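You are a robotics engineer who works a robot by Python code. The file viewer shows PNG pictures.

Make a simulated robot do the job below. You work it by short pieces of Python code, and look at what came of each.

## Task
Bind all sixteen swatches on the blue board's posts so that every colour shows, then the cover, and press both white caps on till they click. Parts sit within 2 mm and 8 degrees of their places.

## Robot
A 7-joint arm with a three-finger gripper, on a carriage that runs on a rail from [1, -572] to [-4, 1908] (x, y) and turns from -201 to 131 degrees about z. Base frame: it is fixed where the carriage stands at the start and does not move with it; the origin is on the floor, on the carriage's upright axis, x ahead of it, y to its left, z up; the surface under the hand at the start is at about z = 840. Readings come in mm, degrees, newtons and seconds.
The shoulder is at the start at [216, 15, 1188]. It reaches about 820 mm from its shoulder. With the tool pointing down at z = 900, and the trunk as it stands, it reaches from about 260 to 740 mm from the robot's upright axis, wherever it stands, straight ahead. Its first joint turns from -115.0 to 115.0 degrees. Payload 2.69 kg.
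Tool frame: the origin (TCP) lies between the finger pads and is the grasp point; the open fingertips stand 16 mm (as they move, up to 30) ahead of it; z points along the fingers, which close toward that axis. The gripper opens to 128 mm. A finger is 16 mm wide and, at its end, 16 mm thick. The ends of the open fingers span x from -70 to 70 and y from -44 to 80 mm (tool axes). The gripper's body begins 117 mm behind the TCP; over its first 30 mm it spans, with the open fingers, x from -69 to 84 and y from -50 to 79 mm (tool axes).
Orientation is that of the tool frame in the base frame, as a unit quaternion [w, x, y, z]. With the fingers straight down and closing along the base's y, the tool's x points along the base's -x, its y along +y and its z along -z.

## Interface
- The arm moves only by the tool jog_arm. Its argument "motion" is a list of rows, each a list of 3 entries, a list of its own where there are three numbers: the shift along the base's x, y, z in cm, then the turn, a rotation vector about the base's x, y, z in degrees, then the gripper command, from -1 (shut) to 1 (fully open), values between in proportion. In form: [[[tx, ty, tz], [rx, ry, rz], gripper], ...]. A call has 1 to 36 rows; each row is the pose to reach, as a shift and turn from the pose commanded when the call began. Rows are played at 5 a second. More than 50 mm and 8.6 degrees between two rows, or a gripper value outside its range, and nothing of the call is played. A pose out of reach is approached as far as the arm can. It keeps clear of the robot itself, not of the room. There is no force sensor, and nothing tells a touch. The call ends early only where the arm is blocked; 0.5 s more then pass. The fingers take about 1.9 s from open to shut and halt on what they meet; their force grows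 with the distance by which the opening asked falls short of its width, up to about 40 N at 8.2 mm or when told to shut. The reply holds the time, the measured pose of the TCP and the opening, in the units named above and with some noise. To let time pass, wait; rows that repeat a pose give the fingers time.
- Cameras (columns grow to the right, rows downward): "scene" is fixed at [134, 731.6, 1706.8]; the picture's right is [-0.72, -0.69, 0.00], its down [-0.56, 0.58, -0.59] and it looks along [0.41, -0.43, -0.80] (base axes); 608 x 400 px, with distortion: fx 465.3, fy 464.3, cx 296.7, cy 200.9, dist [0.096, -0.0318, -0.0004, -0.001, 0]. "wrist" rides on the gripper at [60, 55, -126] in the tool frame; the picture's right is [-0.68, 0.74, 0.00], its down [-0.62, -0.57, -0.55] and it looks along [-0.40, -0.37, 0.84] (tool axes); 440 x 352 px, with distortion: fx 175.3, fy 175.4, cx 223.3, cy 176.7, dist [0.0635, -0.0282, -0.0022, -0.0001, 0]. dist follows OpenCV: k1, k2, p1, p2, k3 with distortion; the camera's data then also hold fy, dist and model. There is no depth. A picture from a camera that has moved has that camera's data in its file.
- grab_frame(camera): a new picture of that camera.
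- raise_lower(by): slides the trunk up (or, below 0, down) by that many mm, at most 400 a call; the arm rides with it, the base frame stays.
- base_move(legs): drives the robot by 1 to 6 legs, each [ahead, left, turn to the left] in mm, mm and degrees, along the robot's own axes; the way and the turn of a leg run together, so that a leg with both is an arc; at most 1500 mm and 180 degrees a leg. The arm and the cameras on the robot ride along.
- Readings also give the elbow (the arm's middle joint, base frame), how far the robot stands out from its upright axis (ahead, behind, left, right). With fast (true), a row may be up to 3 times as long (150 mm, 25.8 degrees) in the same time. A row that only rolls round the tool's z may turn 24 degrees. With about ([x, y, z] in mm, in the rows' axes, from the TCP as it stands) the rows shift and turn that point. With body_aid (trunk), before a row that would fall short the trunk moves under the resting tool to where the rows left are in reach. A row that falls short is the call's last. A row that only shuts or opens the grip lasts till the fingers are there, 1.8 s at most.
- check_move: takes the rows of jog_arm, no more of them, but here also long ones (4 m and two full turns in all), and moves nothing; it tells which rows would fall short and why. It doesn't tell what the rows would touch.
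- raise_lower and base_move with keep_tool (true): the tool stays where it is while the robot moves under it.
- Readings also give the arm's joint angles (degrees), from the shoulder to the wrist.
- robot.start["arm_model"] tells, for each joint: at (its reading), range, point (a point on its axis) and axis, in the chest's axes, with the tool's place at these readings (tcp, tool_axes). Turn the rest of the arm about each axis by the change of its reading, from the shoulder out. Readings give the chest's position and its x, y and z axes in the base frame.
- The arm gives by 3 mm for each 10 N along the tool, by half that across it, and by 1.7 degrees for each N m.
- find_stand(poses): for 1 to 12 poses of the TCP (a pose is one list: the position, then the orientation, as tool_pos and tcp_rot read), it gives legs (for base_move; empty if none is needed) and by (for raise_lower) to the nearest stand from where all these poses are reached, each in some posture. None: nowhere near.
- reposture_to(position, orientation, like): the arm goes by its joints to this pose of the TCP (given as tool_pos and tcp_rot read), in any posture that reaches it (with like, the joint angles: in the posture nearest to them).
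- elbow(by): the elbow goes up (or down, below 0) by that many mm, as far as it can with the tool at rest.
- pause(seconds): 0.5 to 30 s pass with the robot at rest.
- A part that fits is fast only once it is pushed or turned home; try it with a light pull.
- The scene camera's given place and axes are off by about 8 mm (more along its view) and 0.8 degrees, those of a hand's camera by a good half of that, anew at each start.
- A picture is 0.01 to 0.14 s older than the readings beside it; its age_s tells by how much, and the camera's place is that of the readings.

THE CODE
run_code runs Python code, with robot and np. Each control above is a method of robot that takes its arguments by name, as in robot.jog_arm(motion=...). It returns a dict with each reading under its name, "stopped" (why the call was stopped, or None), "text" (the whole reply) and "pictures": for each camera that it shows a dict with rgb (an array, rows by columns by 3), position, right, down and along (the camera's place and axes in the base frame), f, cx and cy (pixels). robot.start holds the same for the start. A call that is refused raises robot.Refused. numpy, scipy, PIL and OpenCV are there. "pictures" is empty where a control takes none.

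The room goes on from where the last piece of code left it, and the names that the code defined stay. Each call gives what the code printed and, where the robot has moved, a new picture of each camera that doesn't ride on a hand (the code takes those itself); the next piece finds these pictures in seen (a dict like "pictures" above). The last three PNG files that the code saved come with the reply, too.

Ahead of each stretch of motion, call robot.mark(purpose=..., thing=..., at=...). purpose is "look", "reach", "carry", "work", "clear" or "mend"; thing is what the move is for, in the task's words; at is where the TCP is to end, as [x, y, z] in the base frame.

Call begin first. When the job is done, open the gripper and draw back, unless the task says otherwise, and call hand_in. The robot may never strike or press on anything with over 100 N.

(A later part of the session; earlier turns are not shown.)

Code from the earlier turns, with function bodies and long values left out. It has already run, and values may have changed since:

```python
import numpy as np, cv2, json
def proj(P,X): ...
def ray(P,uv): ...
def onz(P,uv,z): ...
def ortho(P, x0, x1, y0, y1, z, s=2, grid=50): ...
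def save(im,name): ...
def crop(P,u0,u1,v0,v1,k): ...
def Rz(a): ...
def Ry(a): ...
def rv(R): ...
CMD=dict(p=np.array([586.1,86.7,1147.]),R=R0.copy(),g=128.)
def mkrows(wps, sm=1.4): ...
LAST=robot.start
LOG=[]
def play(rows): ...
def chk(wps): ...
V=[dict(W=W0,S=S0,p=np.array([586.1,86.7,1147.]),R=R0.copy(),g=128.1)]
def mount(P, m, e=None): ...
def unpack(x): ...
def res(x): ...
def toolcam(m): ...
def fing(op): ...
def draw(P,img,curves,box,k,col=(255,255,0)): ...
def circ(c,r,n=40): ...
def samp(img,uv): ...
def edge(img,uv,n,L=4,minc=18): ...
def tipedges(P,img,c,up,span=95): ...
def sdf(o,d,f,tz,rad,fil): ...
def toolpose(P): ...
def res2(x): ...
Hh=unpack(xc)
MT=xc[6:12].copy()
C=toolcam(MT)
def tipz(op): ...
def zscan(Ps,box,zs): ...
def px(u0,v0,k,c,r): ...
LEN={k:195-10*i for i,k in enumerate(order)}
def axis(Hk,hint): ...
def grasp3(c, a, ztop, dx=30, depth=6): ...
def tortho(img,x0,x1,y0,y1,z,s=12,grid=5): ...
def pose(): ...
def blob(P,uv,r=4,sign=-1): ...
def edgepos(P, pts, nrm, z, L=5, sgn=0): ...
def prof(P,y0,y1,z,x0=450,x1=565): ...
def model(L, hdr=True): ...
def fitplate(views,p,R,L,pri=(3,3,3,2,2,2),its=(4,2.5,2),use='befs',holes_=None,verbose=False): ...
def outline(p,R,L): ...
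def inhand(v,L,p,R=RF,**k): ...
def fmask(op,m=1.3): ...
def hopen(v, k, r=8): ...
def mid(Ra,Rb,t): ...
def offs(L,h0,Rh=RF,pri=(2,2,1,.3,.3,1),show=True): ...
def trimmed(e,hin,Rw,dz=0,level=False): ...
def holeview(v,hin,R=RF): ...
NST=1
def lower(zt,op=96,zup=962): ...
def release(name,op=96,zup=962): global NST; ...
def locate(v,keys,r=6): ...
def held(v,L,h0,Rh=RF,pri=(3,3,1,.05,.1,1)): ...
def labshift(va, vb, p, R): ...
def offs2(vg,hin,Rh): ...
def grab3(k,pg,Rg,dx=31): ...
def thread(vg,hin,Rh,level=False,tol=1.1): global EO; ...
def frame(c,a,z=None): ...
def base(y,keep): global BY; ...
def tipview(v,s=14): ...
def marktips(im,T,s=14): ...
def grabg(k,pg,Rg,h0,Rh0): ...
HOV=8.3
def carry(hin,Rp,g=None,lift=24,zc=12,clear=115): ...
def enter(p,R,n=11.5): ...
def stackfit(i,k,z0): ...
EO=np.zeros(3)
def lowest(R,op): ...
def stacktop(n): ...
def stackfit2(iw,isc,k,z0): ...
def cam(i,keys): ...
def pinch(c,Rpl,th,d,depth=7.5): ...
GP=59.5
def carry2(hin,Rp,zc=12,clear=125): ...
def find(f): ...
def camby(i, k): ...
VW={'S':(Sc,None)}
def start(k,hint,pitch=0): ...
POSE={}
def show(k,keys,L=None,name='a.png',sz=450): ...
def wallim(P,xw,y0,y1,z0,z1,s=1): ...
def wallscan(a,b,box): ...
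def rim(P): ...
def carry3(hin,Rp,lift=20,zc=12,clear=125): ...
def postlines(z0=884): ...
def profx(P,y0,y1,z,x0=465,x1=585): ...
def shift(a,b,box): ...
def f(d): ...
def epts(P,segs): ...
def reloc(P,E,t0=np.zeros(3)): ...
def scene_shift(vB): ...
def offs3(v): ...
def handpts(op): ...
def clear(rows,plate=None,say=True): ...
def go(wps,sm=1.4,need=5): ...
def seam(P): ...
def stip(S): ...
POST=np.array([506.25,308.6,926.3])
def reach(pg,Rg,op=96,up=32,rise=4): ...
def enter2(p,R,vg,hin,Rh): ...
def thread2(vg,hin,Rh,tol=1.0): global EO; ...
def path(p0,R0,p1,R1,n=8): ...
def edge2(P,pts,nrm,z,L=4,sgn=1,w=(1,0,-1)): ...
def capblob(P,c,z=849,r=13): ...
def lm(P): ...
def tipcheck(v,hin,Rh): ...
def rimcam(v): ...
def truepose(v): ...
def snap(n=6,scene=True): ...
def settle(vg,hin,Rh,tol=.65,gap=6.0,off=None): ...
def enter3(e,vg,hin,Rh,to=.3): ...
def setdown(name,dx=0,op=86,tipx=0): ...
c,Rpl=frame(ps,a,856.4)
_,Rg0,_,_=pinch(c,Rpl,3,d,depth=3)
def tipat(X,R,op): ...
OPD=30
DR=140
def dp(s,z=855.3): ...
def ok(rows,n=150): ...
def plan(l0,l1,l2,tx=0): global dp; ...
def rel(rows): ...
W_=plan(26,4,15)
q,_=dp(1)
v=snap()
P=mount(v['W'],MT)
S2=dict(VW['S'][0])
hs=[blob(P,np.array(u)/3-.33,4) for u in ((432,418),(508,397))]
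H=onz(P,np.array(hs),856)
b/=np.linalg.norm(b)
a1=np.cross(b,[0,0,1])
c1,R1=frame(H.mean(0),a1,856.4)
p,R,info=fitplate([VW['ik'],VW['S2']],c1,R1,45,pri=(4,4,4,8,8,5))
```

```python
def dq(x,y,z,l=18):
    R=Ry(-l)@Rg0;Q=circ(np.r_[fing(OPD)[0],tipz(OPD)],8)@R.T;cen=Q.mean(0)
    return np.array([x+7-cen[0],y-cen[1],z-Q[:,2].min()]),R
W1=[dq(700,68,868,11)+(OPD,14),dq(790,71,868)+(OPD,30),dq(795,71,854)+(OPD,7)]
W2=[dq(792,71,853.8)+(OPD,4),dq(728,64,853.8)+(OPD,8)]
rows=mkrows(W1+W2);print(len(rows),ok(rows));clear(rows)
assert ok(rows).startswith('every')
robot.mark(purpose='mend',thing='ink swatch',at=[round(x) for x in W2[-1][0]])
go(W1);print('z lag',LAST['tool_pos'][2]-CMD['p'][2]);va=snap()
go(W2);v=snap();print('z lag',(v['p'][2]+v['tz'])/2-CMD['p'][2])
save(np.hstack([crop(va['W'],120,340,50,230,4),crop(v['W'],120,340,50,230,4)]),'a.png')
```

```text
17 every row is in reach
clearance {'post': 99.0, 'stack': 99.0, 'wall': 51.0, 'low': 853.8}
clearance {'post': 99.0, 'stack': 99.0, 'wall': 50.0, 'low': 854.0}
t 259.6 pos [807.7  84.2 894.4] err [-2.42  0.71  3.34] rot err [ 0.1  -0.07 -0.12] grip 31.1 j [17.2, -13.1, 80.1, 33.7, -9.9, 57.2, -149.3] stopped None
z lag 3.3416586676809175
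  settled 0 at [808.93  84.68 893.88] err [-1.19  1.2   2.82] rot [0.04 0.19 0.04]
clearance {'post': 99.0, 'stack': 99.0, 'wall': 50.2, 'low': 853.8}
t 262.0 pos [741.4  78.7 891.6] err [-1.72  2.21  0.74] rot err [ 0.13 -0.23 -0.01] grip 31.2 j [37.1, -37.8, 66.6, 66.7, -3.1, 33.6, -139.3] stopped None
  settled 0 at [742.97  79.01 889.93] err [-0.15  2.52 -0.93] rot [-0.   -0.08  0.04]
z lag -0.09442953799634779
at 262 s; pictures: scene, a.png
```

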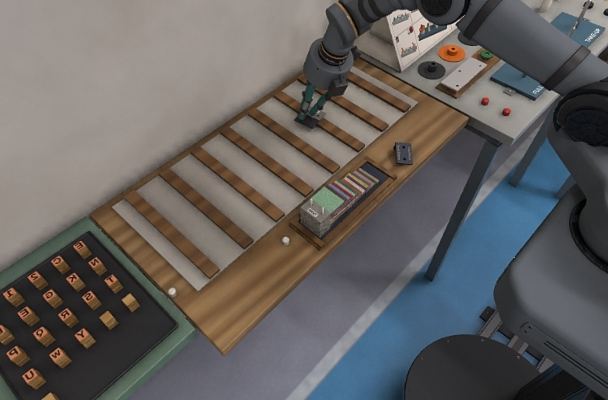

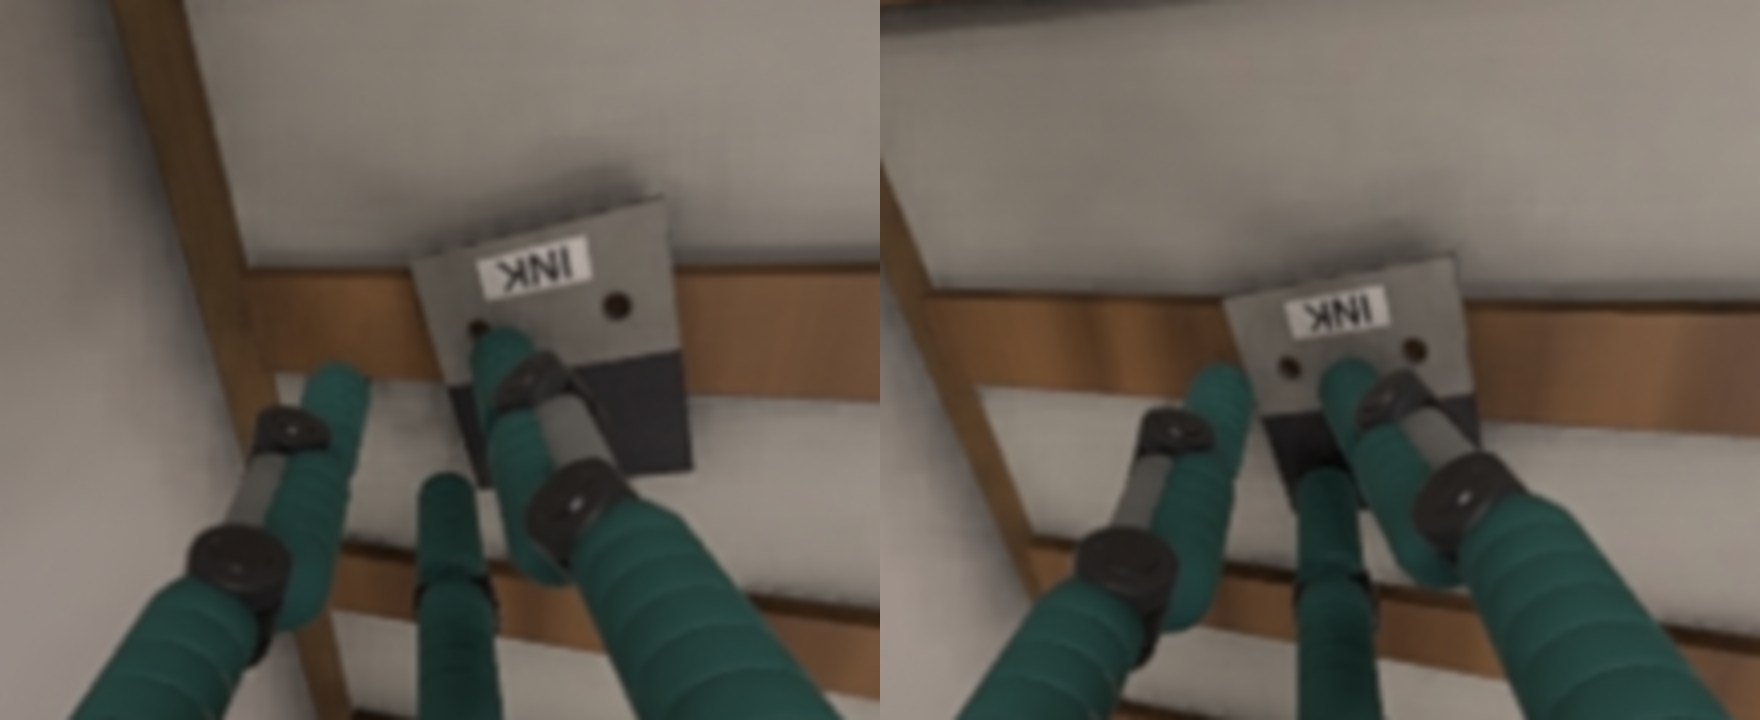

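```python
P=mount(v['W'],MT);VW['ik']=(P,fmask(v['g']));S2=dict(VW['S'][0]);S2['rgb']=v['S']['rgb'];VW['S2']=(S2,None)
hs=[blob(P,np.array(u)/4-.37+[120,50],4) for u in ((1290-880,367),(1415-880,351))];H=onz(P,np.array(hs),856);print(H,np.linalg.norm(H[0]-H[1]))
b=(H[0]-H[1]);b/=np.linalg.norm(b);a1=np.cross(b,[0,0,1]);c1,R1=frame(H.mean(0),a1,856.4)
p,R,info=fitplate([VW['ik']],c1,R1,45,pri=(4,4,4,8,8,5),holes_=[(P,1,hs[0]),(P,-1,hs[1])]);print(p,R,info);POSE['ink']=(p,R)
print('centre',p-12.5*R[:,0],'corners',[(p+R@q).round(1) for q in np.array([[20,28,0],[20,-28,0],[-45,-28,0],[-45,28,0]])])
save(show('ink',['S2','ik'],sz=700),'a.png')
save(np.hstack([ortho(mount(va['W'],MT),640,900,20,160,852.4,4,20),ortho(P,640,900,20,160,852.4,4,20)]),'b.png')
print(LAST['chest position'],[ (l[0],l[1]) for l in LOG[-3:]])
```

```text
[[757.71  69.86 856.  ]
 [726.67  64.01 856.  ]] 31.584849412096577
[742.47  67.18 856.25] [[ 0.19  0.98  0.01]
 [-0.98  0.19 -0.01]
 [-0.01 -0.01  1.  ]] {'b': (8, 0.05), 's': (21, 0.09)}
centre [740.07  79.44 856.43] corners [array([773.8,  52.9, 855.7]), array([718.8,  42.2, 856.2]), array([706.4, 106. , 857.1]), array([761.3, 116.7, 856.7])]
[-0.6, 145.8, 1209.1] [(257.8, array([709.7,  82.3, 889.7])), (259.6, array([807.7,  84.2, 894.4])), (262.0, array([741.4,  78.7, 891.6]))]
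at 262 s; pictures: a.png, b.png
```

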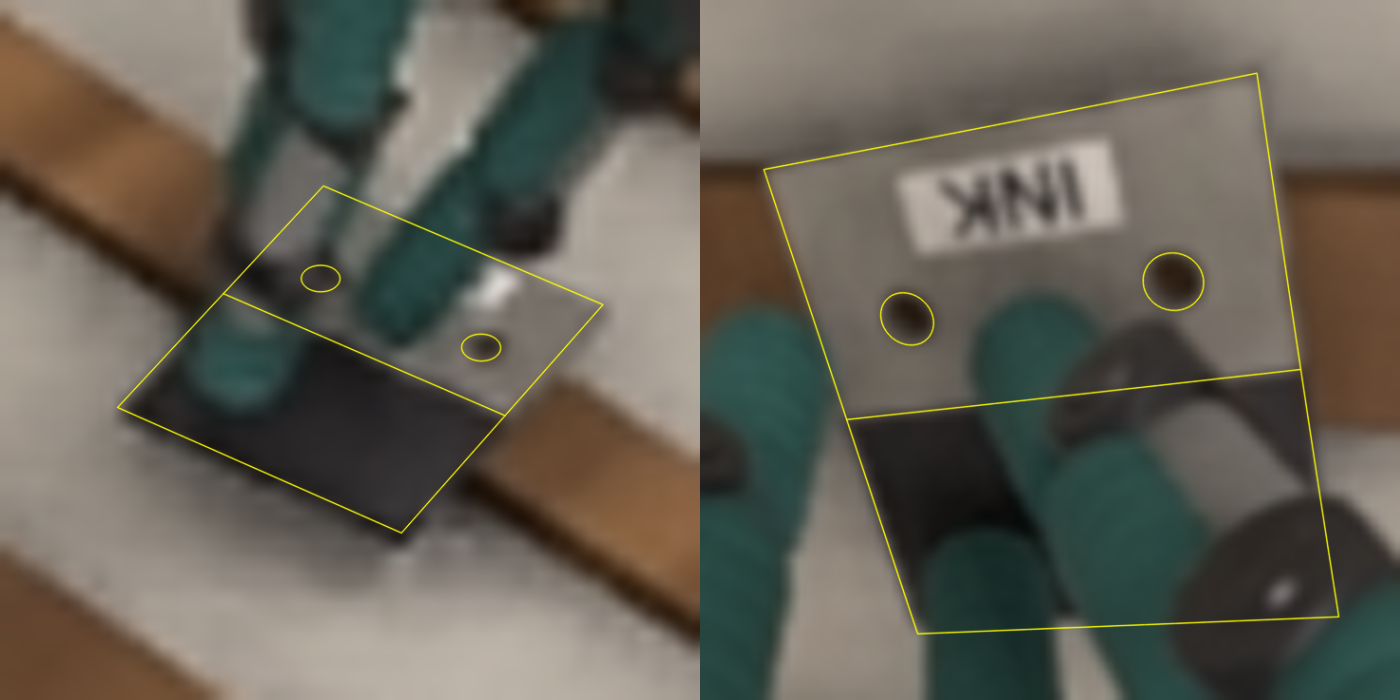

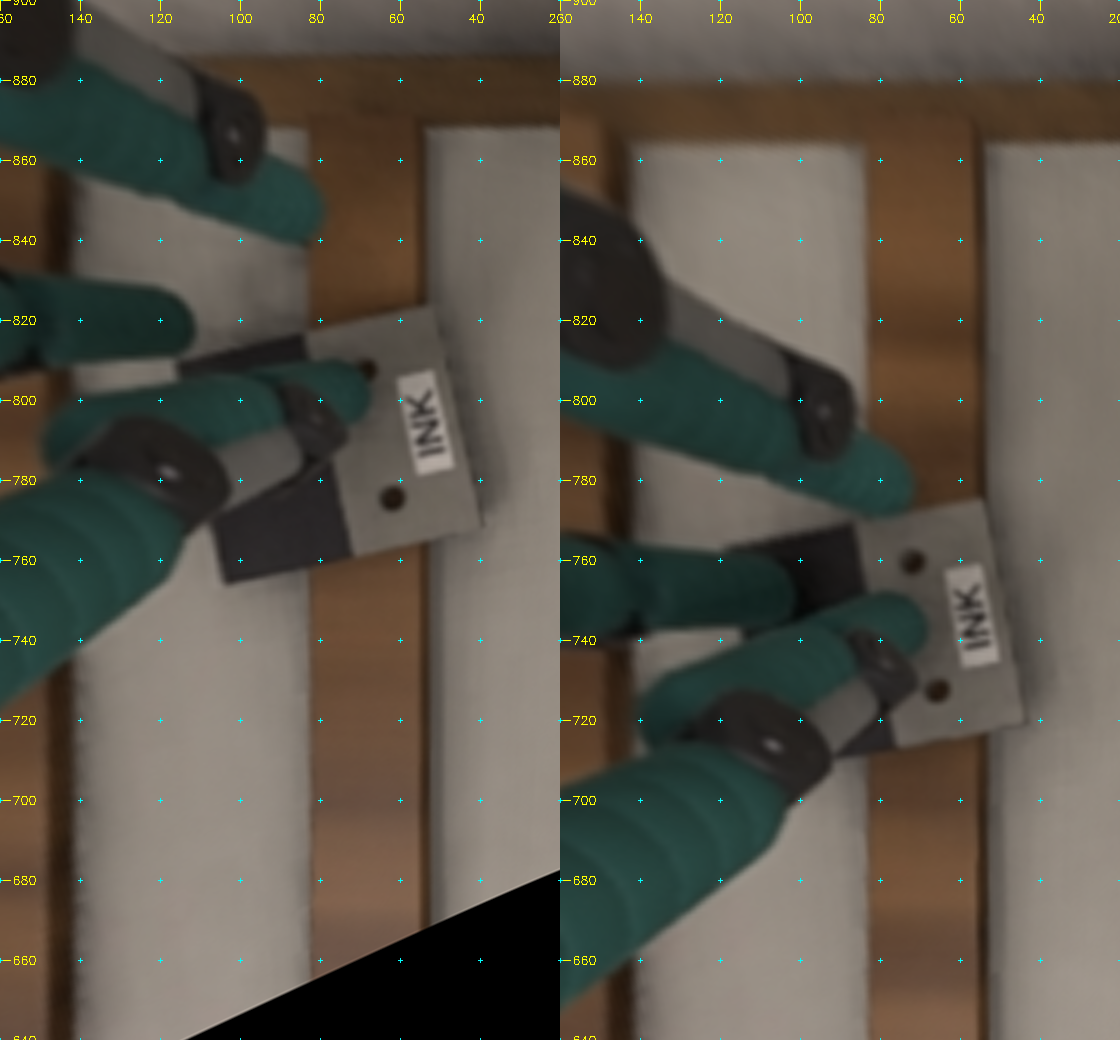

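```python
a=POSE['ink'][1][:,0]*[1,1,0];a/=np.linalg.norm(a);c,Rpl=frame(POSE['ink'][0]+[-22,-2,0],a,856.4);d=12.5
pg,Rg,h0,Rh0=pinch(c,Rpl,3,d,depth=3);pg[2]=853.8-lowest(Rg,67)
q,Rq=dq(703,60,853.8)
W1=[(q,Rq,OPD,7),(q+[-2,0,14],Rq,OPD,8),(pg+[0,0,16],Rg,80,14)]
rows=mkrows(W1);print(len(rows),ok(rows+[(pg,Rg,80)]));assert ok(rows).startswith('every')
robot.mark(purpose='reach',thing='ink swatch',at=[round(x) for x in pg])
go(W1);v=snap()
save(cv2.resize(v['W']['rgb'],(1320,1056),interpolation=cv2.INTER_CUBIC),'a.png')
```

```text
11 every row is in reach
clearance {'post': 99.0, 'stack': 99.0, 'wall': 99.0, 'low': 853.8}
t 265.2 pos [713.4  96.  899.6] err [-0.94 -0.5  -0.51] rot err [-0.08 -0.37 -0.  ] grip 80.1 j [20.1, -18.3, 73.5, 44.4, -17.3, 73.5, -154.3] stopped None
  settled 0 at [715.24  97.55 899.82] err [ 0.9   1.05 -0.29] rot [-0.09 -0.36 -0.06]
at 265 s; pictures: scene, a.png
```

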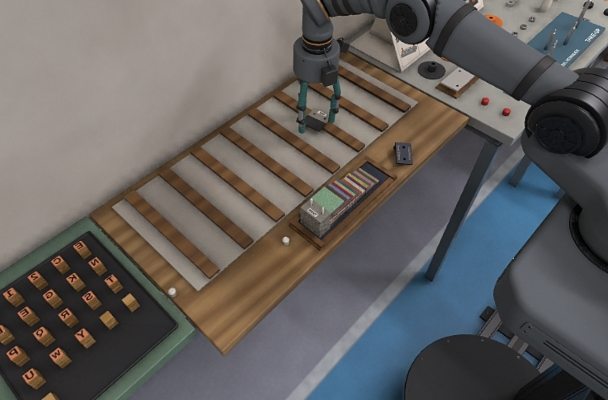

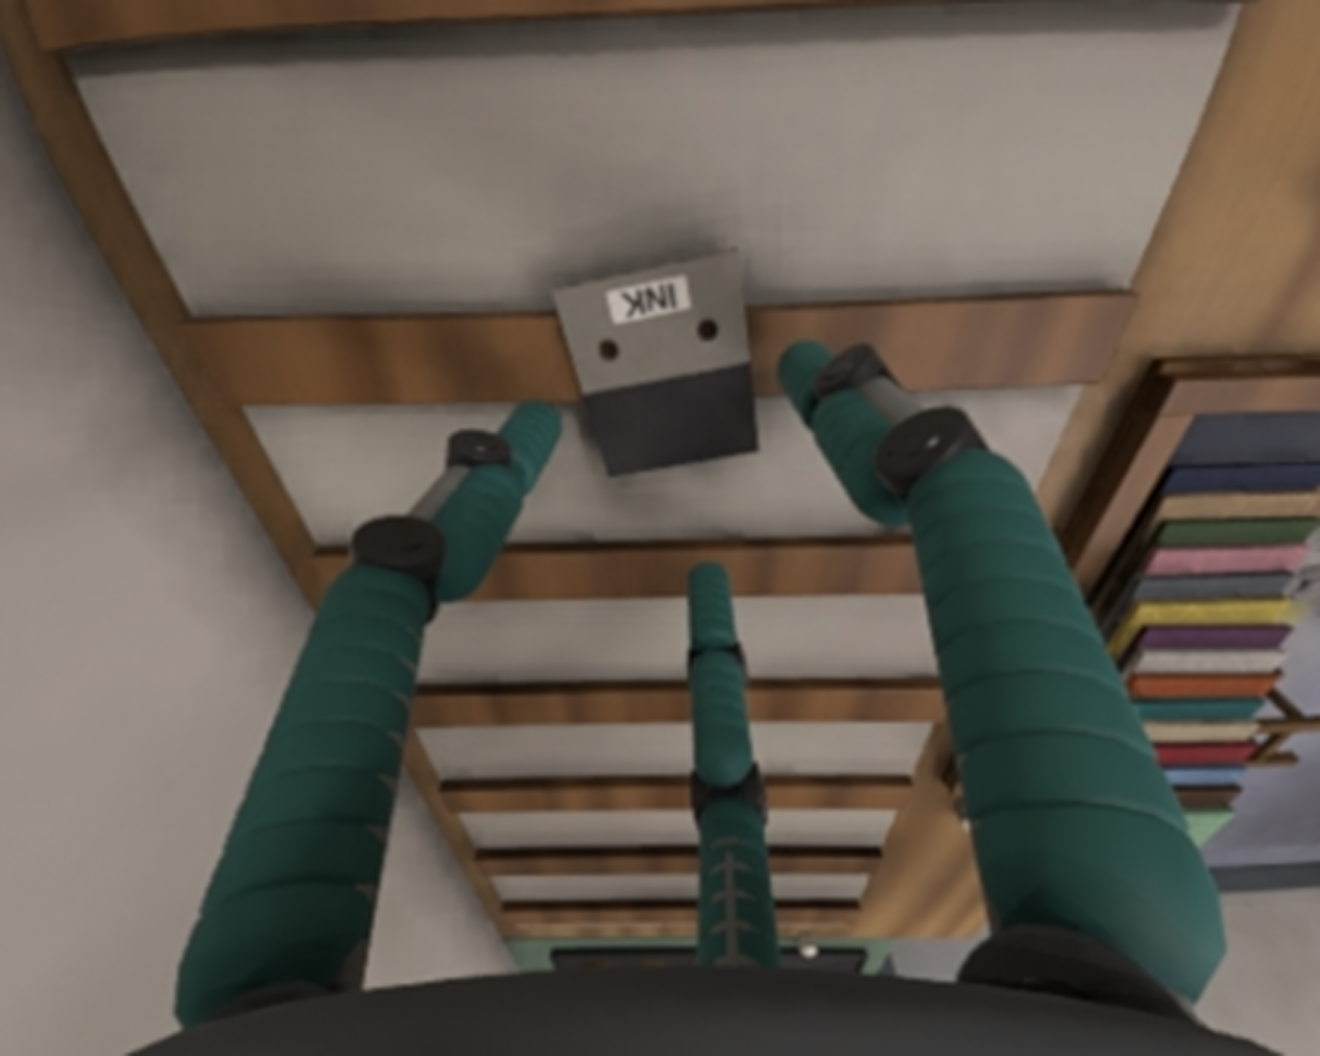

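```python
hs=[blob(dict(rgb=v['W']['rgb']),np.array(u)/3-.33,4) for u in ((609,350),(708,329))]
pt=(v['p']+np.array(LAST['tool_pos'])+2*CMD['p'])/4;n=CMD['R'][2];H=[]
for u in hs:
    r=ray(C,u)[0];H.append(C['position']+r*((856-pt[2]-n@C['position'])/(n@r)))
H=np.array(H);b=H[0]-H[1];print(np.linalg.norm(b));b/=np.linalg.norm(b);Rq=np.c_[np.cross(b,n),b,n]
p,R=held(v,45,H.mean(0),Rq,pri=(2,2,1,.3,.3,2));cw=CMD['p']+CMD['R']@p;Rw=CMD['R']@R;print('world',cw,Rw[:,0])
a=Rw[:,0]*[1,1,0];a/=np.linalg.norm(a);c,Rpl=frame(cw,a,856.4);d=13.5
pg,Rg,h0,Rh0=pinch(c,Rpl,3,d,depth=3);pg[2]=853.6-lowest(Rg,67);h0=Rg.T@(c-pg);print(pg,pg-CMD['p'],rv(Rg@CMD['R'].T))
assert np.linalg.norm((pg-CMD['p'])[:2])<8
go([(pg+[0,0,8],Rg,80,8),(pg,Rg,78,7)]);v=snap()
p,R=held(v,45,h0,Rh0,pri=(4,4,2,.1,.15,2));off=Rh0.T@(p-h0);print('off',off)
save(draw(C,v['W']['rgb']*1.2,outline(p,R,45),(120,340,50,230),5),'a.png')
```

```text
31.961232321380567
held [31.88 18.38 42.74] [ 0.01 -0.58 -0.31] {'b': (25, 0.04), 'e': (25, 0.17), 'f': (25, 0.08), 's': (38, 0.08)} holes [  0.35  15.92   0.63 -16.37]
world [720.99  62.64 855.5 ] [ 0.16 -0.99  0.01]
[715.57  95.11 883.91] [  1.23  -1.39 -16.2 ] [ 0.   -0.   -1.58]
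clearance {'post': 99.0, 'stack': 99.0, 'wall': 99.0, 'low': 854.6}
t 266.4 pos [715.2  95.2 883.9] err [-0.37  0.09 -0.01] rot err [-0.05  0.04 -0.2 ] grip 78.2 j [18.7, -16.3, 76.6, 41.5, -17.3, 73.8, -153.2] stopped None
  settled 0 at [716.75  95.53 882.86] err [ 1.18  0.42 -1.05] rot [-0.11  0.27 -0.26]
held [30.76 16.83 25.89] [ 0.02 -1.    0.42] {'b': (25, 0.05), 'e': (5, 0.11), 'f': (25, 0.07), 's': (36, 0.11)} holes [  0.39  16.04   0.59 -16.4 ]
off [ 0.73  0.81 -0.18]
at 266 s; pictures: scene, a.png
```

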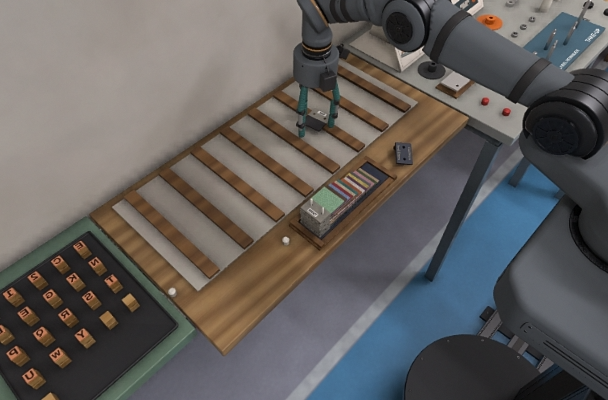

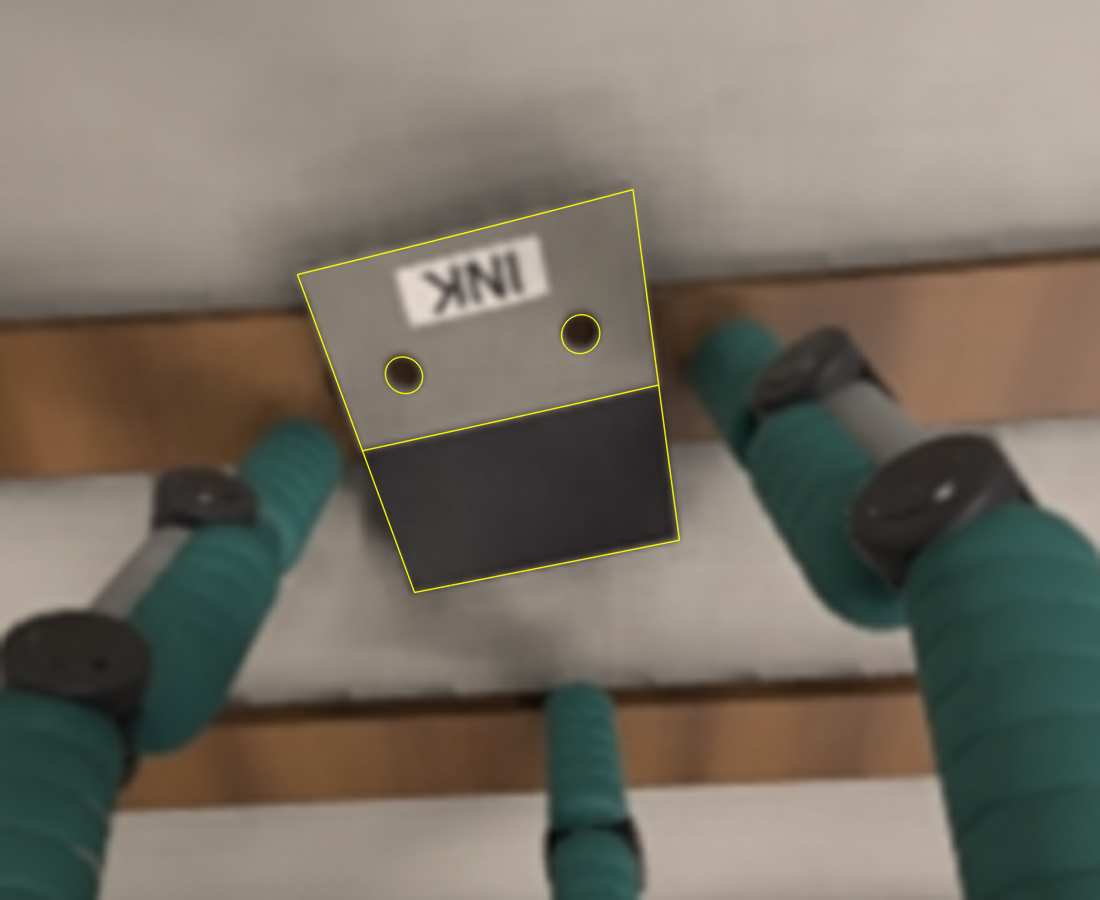

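```python
play([(pg,Rg,GP)]);assert 65.3<LAST['grip_width']<68
vg=snap();hi=p-R[:,1]*(R[:,1]@(p-h0))
hin,Rh=held(vg,45,hi,Rh0,pri=(3,3,1,.1,.15,2));print('plate axes',Rh0.T@(hin-h0),'z at pinch',(hin-d*Rh[:,0])[2])
save(draw(C,vg['W']['rgb']*1.2,outline(hin,Rh,45),(120,340,50,230),5),'a.png')
assert (hin-d*Rh[:,0])[2]<28.4
Rp=Rz(90)@Rh.T;tg=POST+[0,0,HOV]-Rp@hin+EO
p0=CMD['p'].copy();R0=CMD['R']
m1=p0+(tg-p0)*.3;m1[2]=945;m2=p0+(tg-p0)*.62;m2[2]=tg[2]+14
W_=[(p0+[-2,0,16],None,None,9),(m1,Rz(126)@Rp,None,30),(m2,Rz(63)@Rp,None,30),(tg+[0,0,12],Rp,None,30),(tg,Rp,None,7)]
rows=mkrows(W_);r=ok(rows);print(len(rows),r);assert r.startswith('every')
robot.mark(purpose='carry',thing='ink swatch',at=[round(x) for x in tg])
go(W_)
e,Rw=offs2(vg,hin,Rh)
save(tipcheck(V[-1],hin,Rh),'b.png')
save(draw(C,V[-1]['W']['rgb']*1.2,outline(hin,Rh,45),(120,340,0,230),5),'c.png')
```

```text
t 267.6 pos [715.4  95.  884.4] err [-0.17 -0.11  0.49] rot err [-0.36 -0.07 -0.15] grip 66.6 j [18.9, -16.6, 76.4, 41.8, -17.4, 73.5, -152.9] stopped None
  settled 0 at [715.7   95.72 883.22] err [ 0.14  0.61 -0.7 ] rot [-0.22  0.04 -0.18]
held [29.64 17.1  26.98] [ 0.02 -0.75  0.47] {'b': (25, 0.05), 'e': (6, 0.1), 'f': (25, 0.11), 's': (26, 0.09)} holes [  0.37  16.05   0.5  -16.58]
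plate axes [-0.15  0.01 -1.22] z at pinch 27.863565475875173
28 every row is in reach
clearance {'post': 14.4, 'stack': 25.2, 'wall': 99.0, 'low': 854.2}
t 273.7 pos [503.8 275.6 963. ] err [-1.95 -0.27 -0.76] rot err [ 0.12  0.38 -0.11] grip 66.6 j [14.6, -46.1, 35.4, 112.6, -15.3, 39.9, 86.4] stopped None
  settled 0 at [506.61 274.87 962.14] err [ 0.86 -1.   -1.62] rot [0.07 0.21 0.06]
   marks x [1.04 1.33 1.07  nan] y [-0.5  nan]
label shift [ 0.07 -0.09] offset [-0.97 -0.74  7.74] plate turn [0.07 0.21 0.06]
   marks x [1.04 1.33 1.07  nan] y [-0.5  nan]
at 274 s; pictures: scene, a.png, b.png, c.png
```

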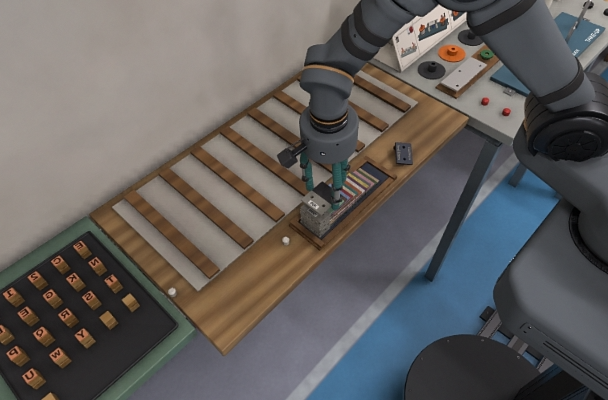

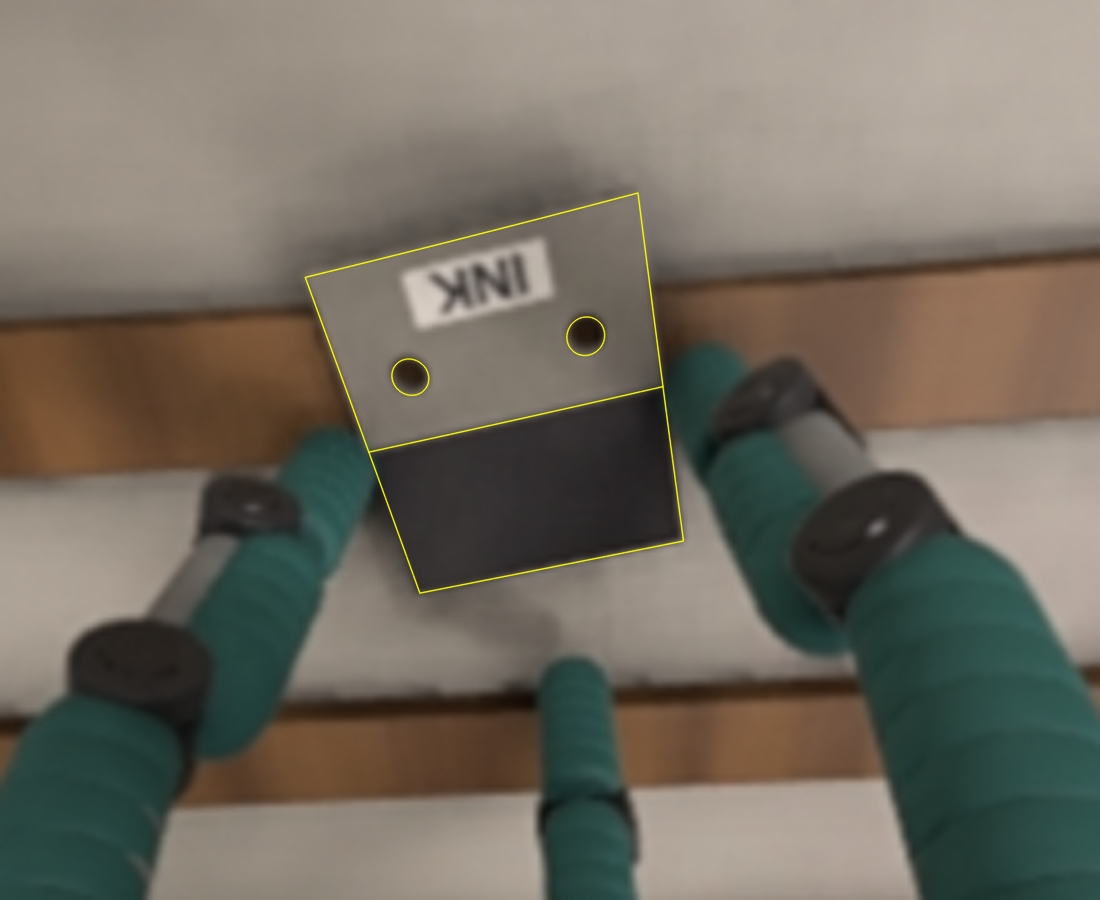

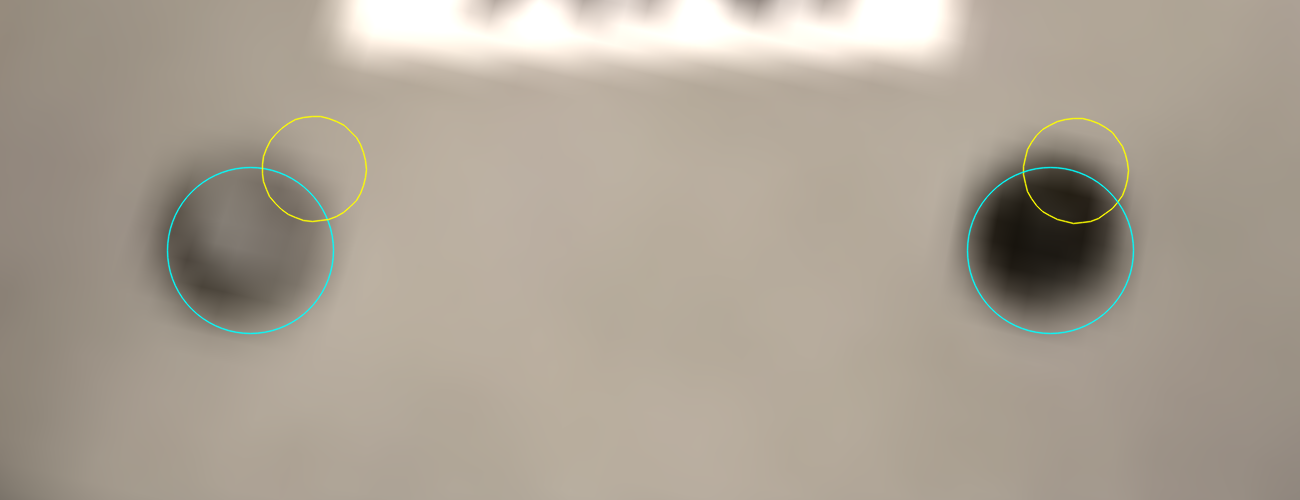

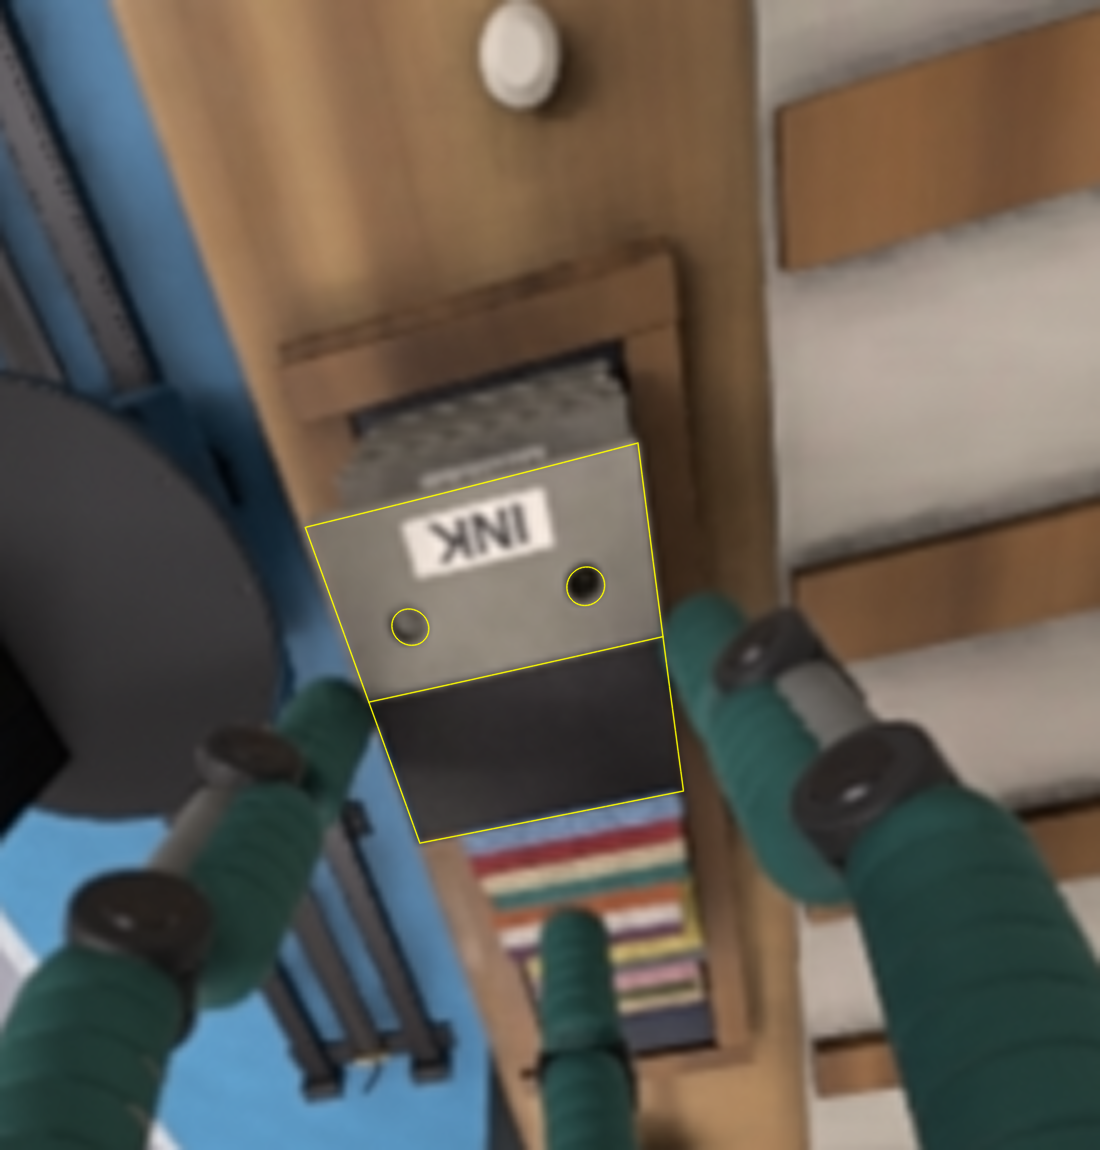

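```python
u=hin-C['position'];hin=hin-u/np.linalg.norm(u)*.6+Rh[:,:2]@[.3,.1]
e,Rw=settle(vg,hin,Rh,gap=6.3)
enter3(e,vg,hin,Rh,to=0)
```

```text
settled 0 at [506.61 274.87 962.14] err [ 0.86 -1.   -1.62] rot [0.07 0.21 0.06]
   marks x [1.02 1.37 1.08  nan] y [-0.52   nan]
label shift [ 0.07 -0.09] offset [-1.02 -0.23  8.31] plate turn [0.07 0.21 0.06]
t 274.4 pos [507.2 275.5 960.7] err [ 0.43 -0.45 -1.05] rot err [0.18 0.48 0.14] grip 66.6 j [14.6, -45.9, 35.9, 112.3, -15.3, 39.7, 86.3] stopped None
  settled 0 at [506.85 274.63 961.09] err [ 0.08 -1.32 -0.66] rot [0.07 0.36 0.16]
   marks x [-1.18 -0.85 -0.84   nan] y [-0.56   nan]
label shift [ 0.06 -0.09] offset [ 1.2  -0.43  6.47] plate turn [0.07 0.36 0.16]
t 274.9 pos [505.7 277.6 961.5] err [-0.11  1.42 -0.25] rot err [0.18 0.48 0.04] grip 66.6 j [14.5, -46.0, 35.8, 112.4, -15.3, 39.6, 86.5] stopped None
  settled 0 at [506.   275.15 961.13] err [ 0.19 -1.02 -0.62] rot [0.11 0.35 0.06]
   marks x [-0.92 -0.96 -0.78   nan] y [-0.5  nan]
label shift [ 0.07 -0.09] offset [0.35 0.05 6.7 ] plate turn [0.11 0.35 0.06]
t 276.0 pos [506.1 277.3 955.3] err [0.47 1.22 0.25] rot err [0.02 0.44 0.14] grip 66.6 j [14.5, -46.1, 36.8, 112.5, -15.1, 38.4, 87.0] stopped None
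  settled 0 at [506.62 274.6  955.16] err [ 0.99 -1.48  0.11] rot [0.13 0.28 0.11]
label shift [ 0.07 -0.09] z lag 0.1801061944831872
   marks x [-0.92 -0.96 -0.78   nan] y [-0.5  nan]
   marks x [0.16 0.17 0.05  nan] y [-1.34   nan]
at 276 s; pictures: scene, b.png
```

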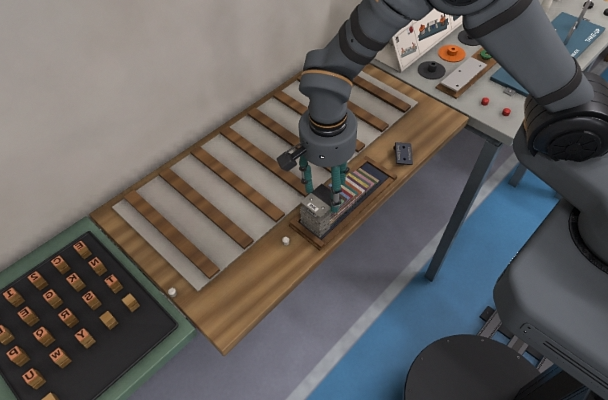

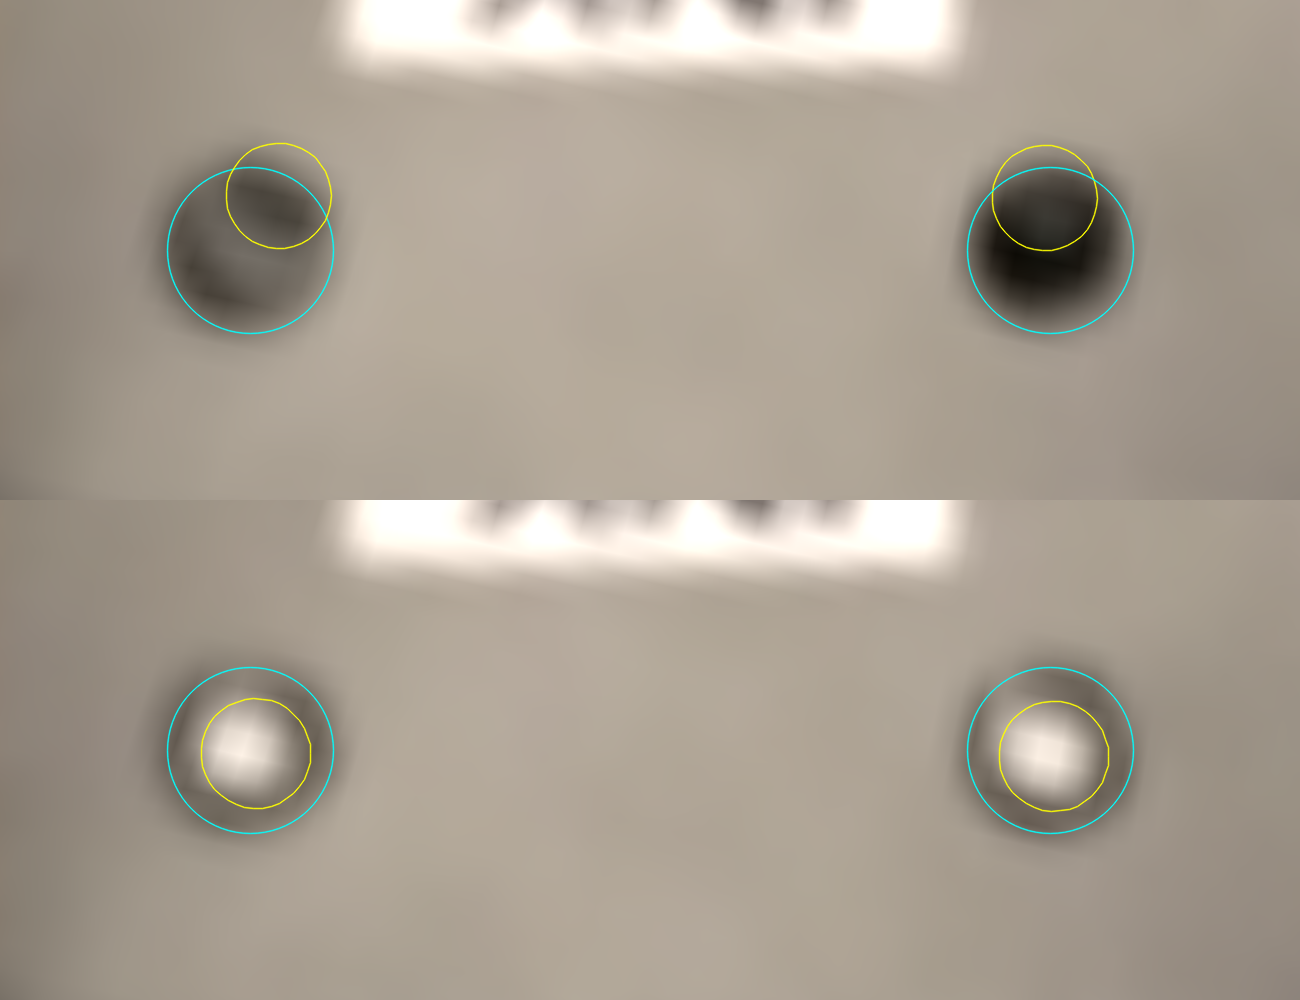

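```python
setdown('ink swatch',0,op=84,tipx=1.2)
v=V[-1];print(NST)
H=Hh['cover'];print(H)
ims=[]
for k in ('c1','cv','rh',1):
    P=VW[k][0];uv=proj(P,np.mean(H,0));u0,v0=np.round(uv).astype(int)-32;ims.append(crop(dict(rgb=P['rgb']*1.5),u0,u0+64,v0,v0+64,8))
P=VW['S'][0];S2=dict(P);S2['rgb']=v['S']['rgb'];uv=proj(P,np.mean(H,0));u0,v0=np.round(uv).astype(int)-16;ims.append(crop(dict(rgb=S2['rgb']*1.5),u0,u0+32,v0,v0+32,16))
P=VW['mi'][0];uv=proj(P,np.mean(H,0));u0,v0=np.round(uv).astype(int)-32;ims.append(crop(dict(rgb=P['rgb']*1.5),u0,u0+64,v0,v0+64,8))
save(np.vstack([np.hstack(ims[:3]),np.hstack(ims[3:])]),'a.png')
```

```text
clearance {'post': 12.5, 'stack': 3.0, 'wall': 99.0, 'low': 910.7}
t 277.1 pos [505.6 276.5 941.3] err [-0.03  0.42 -0.08] rot err [ 0.05  0.02 -0.1 ] grip 66.6 j [14.8, -46.5, 38.9, 113.1, -15.1, 35.0, 89.2] stopped None
  settled 0 at [507.2  274.95 939.74] err [ 1.57 -1.13 -1.64] rot [ 0.   -0.11  0.02]
lag -0.8588310869916995 [ 0.08 -0.11]
t 277.8 pos [505.8 276.5 941.4] err [0.17 0.42 0.02] rot err [ 0.05  0.02 -0.1 ] grip 84.2 j [14.7, -46.5, 38.9, 113.1, -15.1, 35.0, 89.1] stopped None
clearance {'post': 17.7, 'stack': 8.3, 'wall': 99.0, 'low': 913.7}
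t 278.8 pos [504.9 275.6 967.5] err [-0.73 -0.48 -0.5 ] rot err [ 0.05  0.02 -0.1 ] grip 84.2 j [14.3, -45.9, 34.5, 113.0, -15.8, 40.1, 86.8] stopped None
  settled 0 at [505.6  274.39 967.03] err [-0.04 -1.69 -0.97] rot [0.04 0.02 0.12]
16
[[479.52  26.85 849.88]
 [500.38   4.08 858.25]]
at 279 s; pictures: scene, r.png, a.png
```

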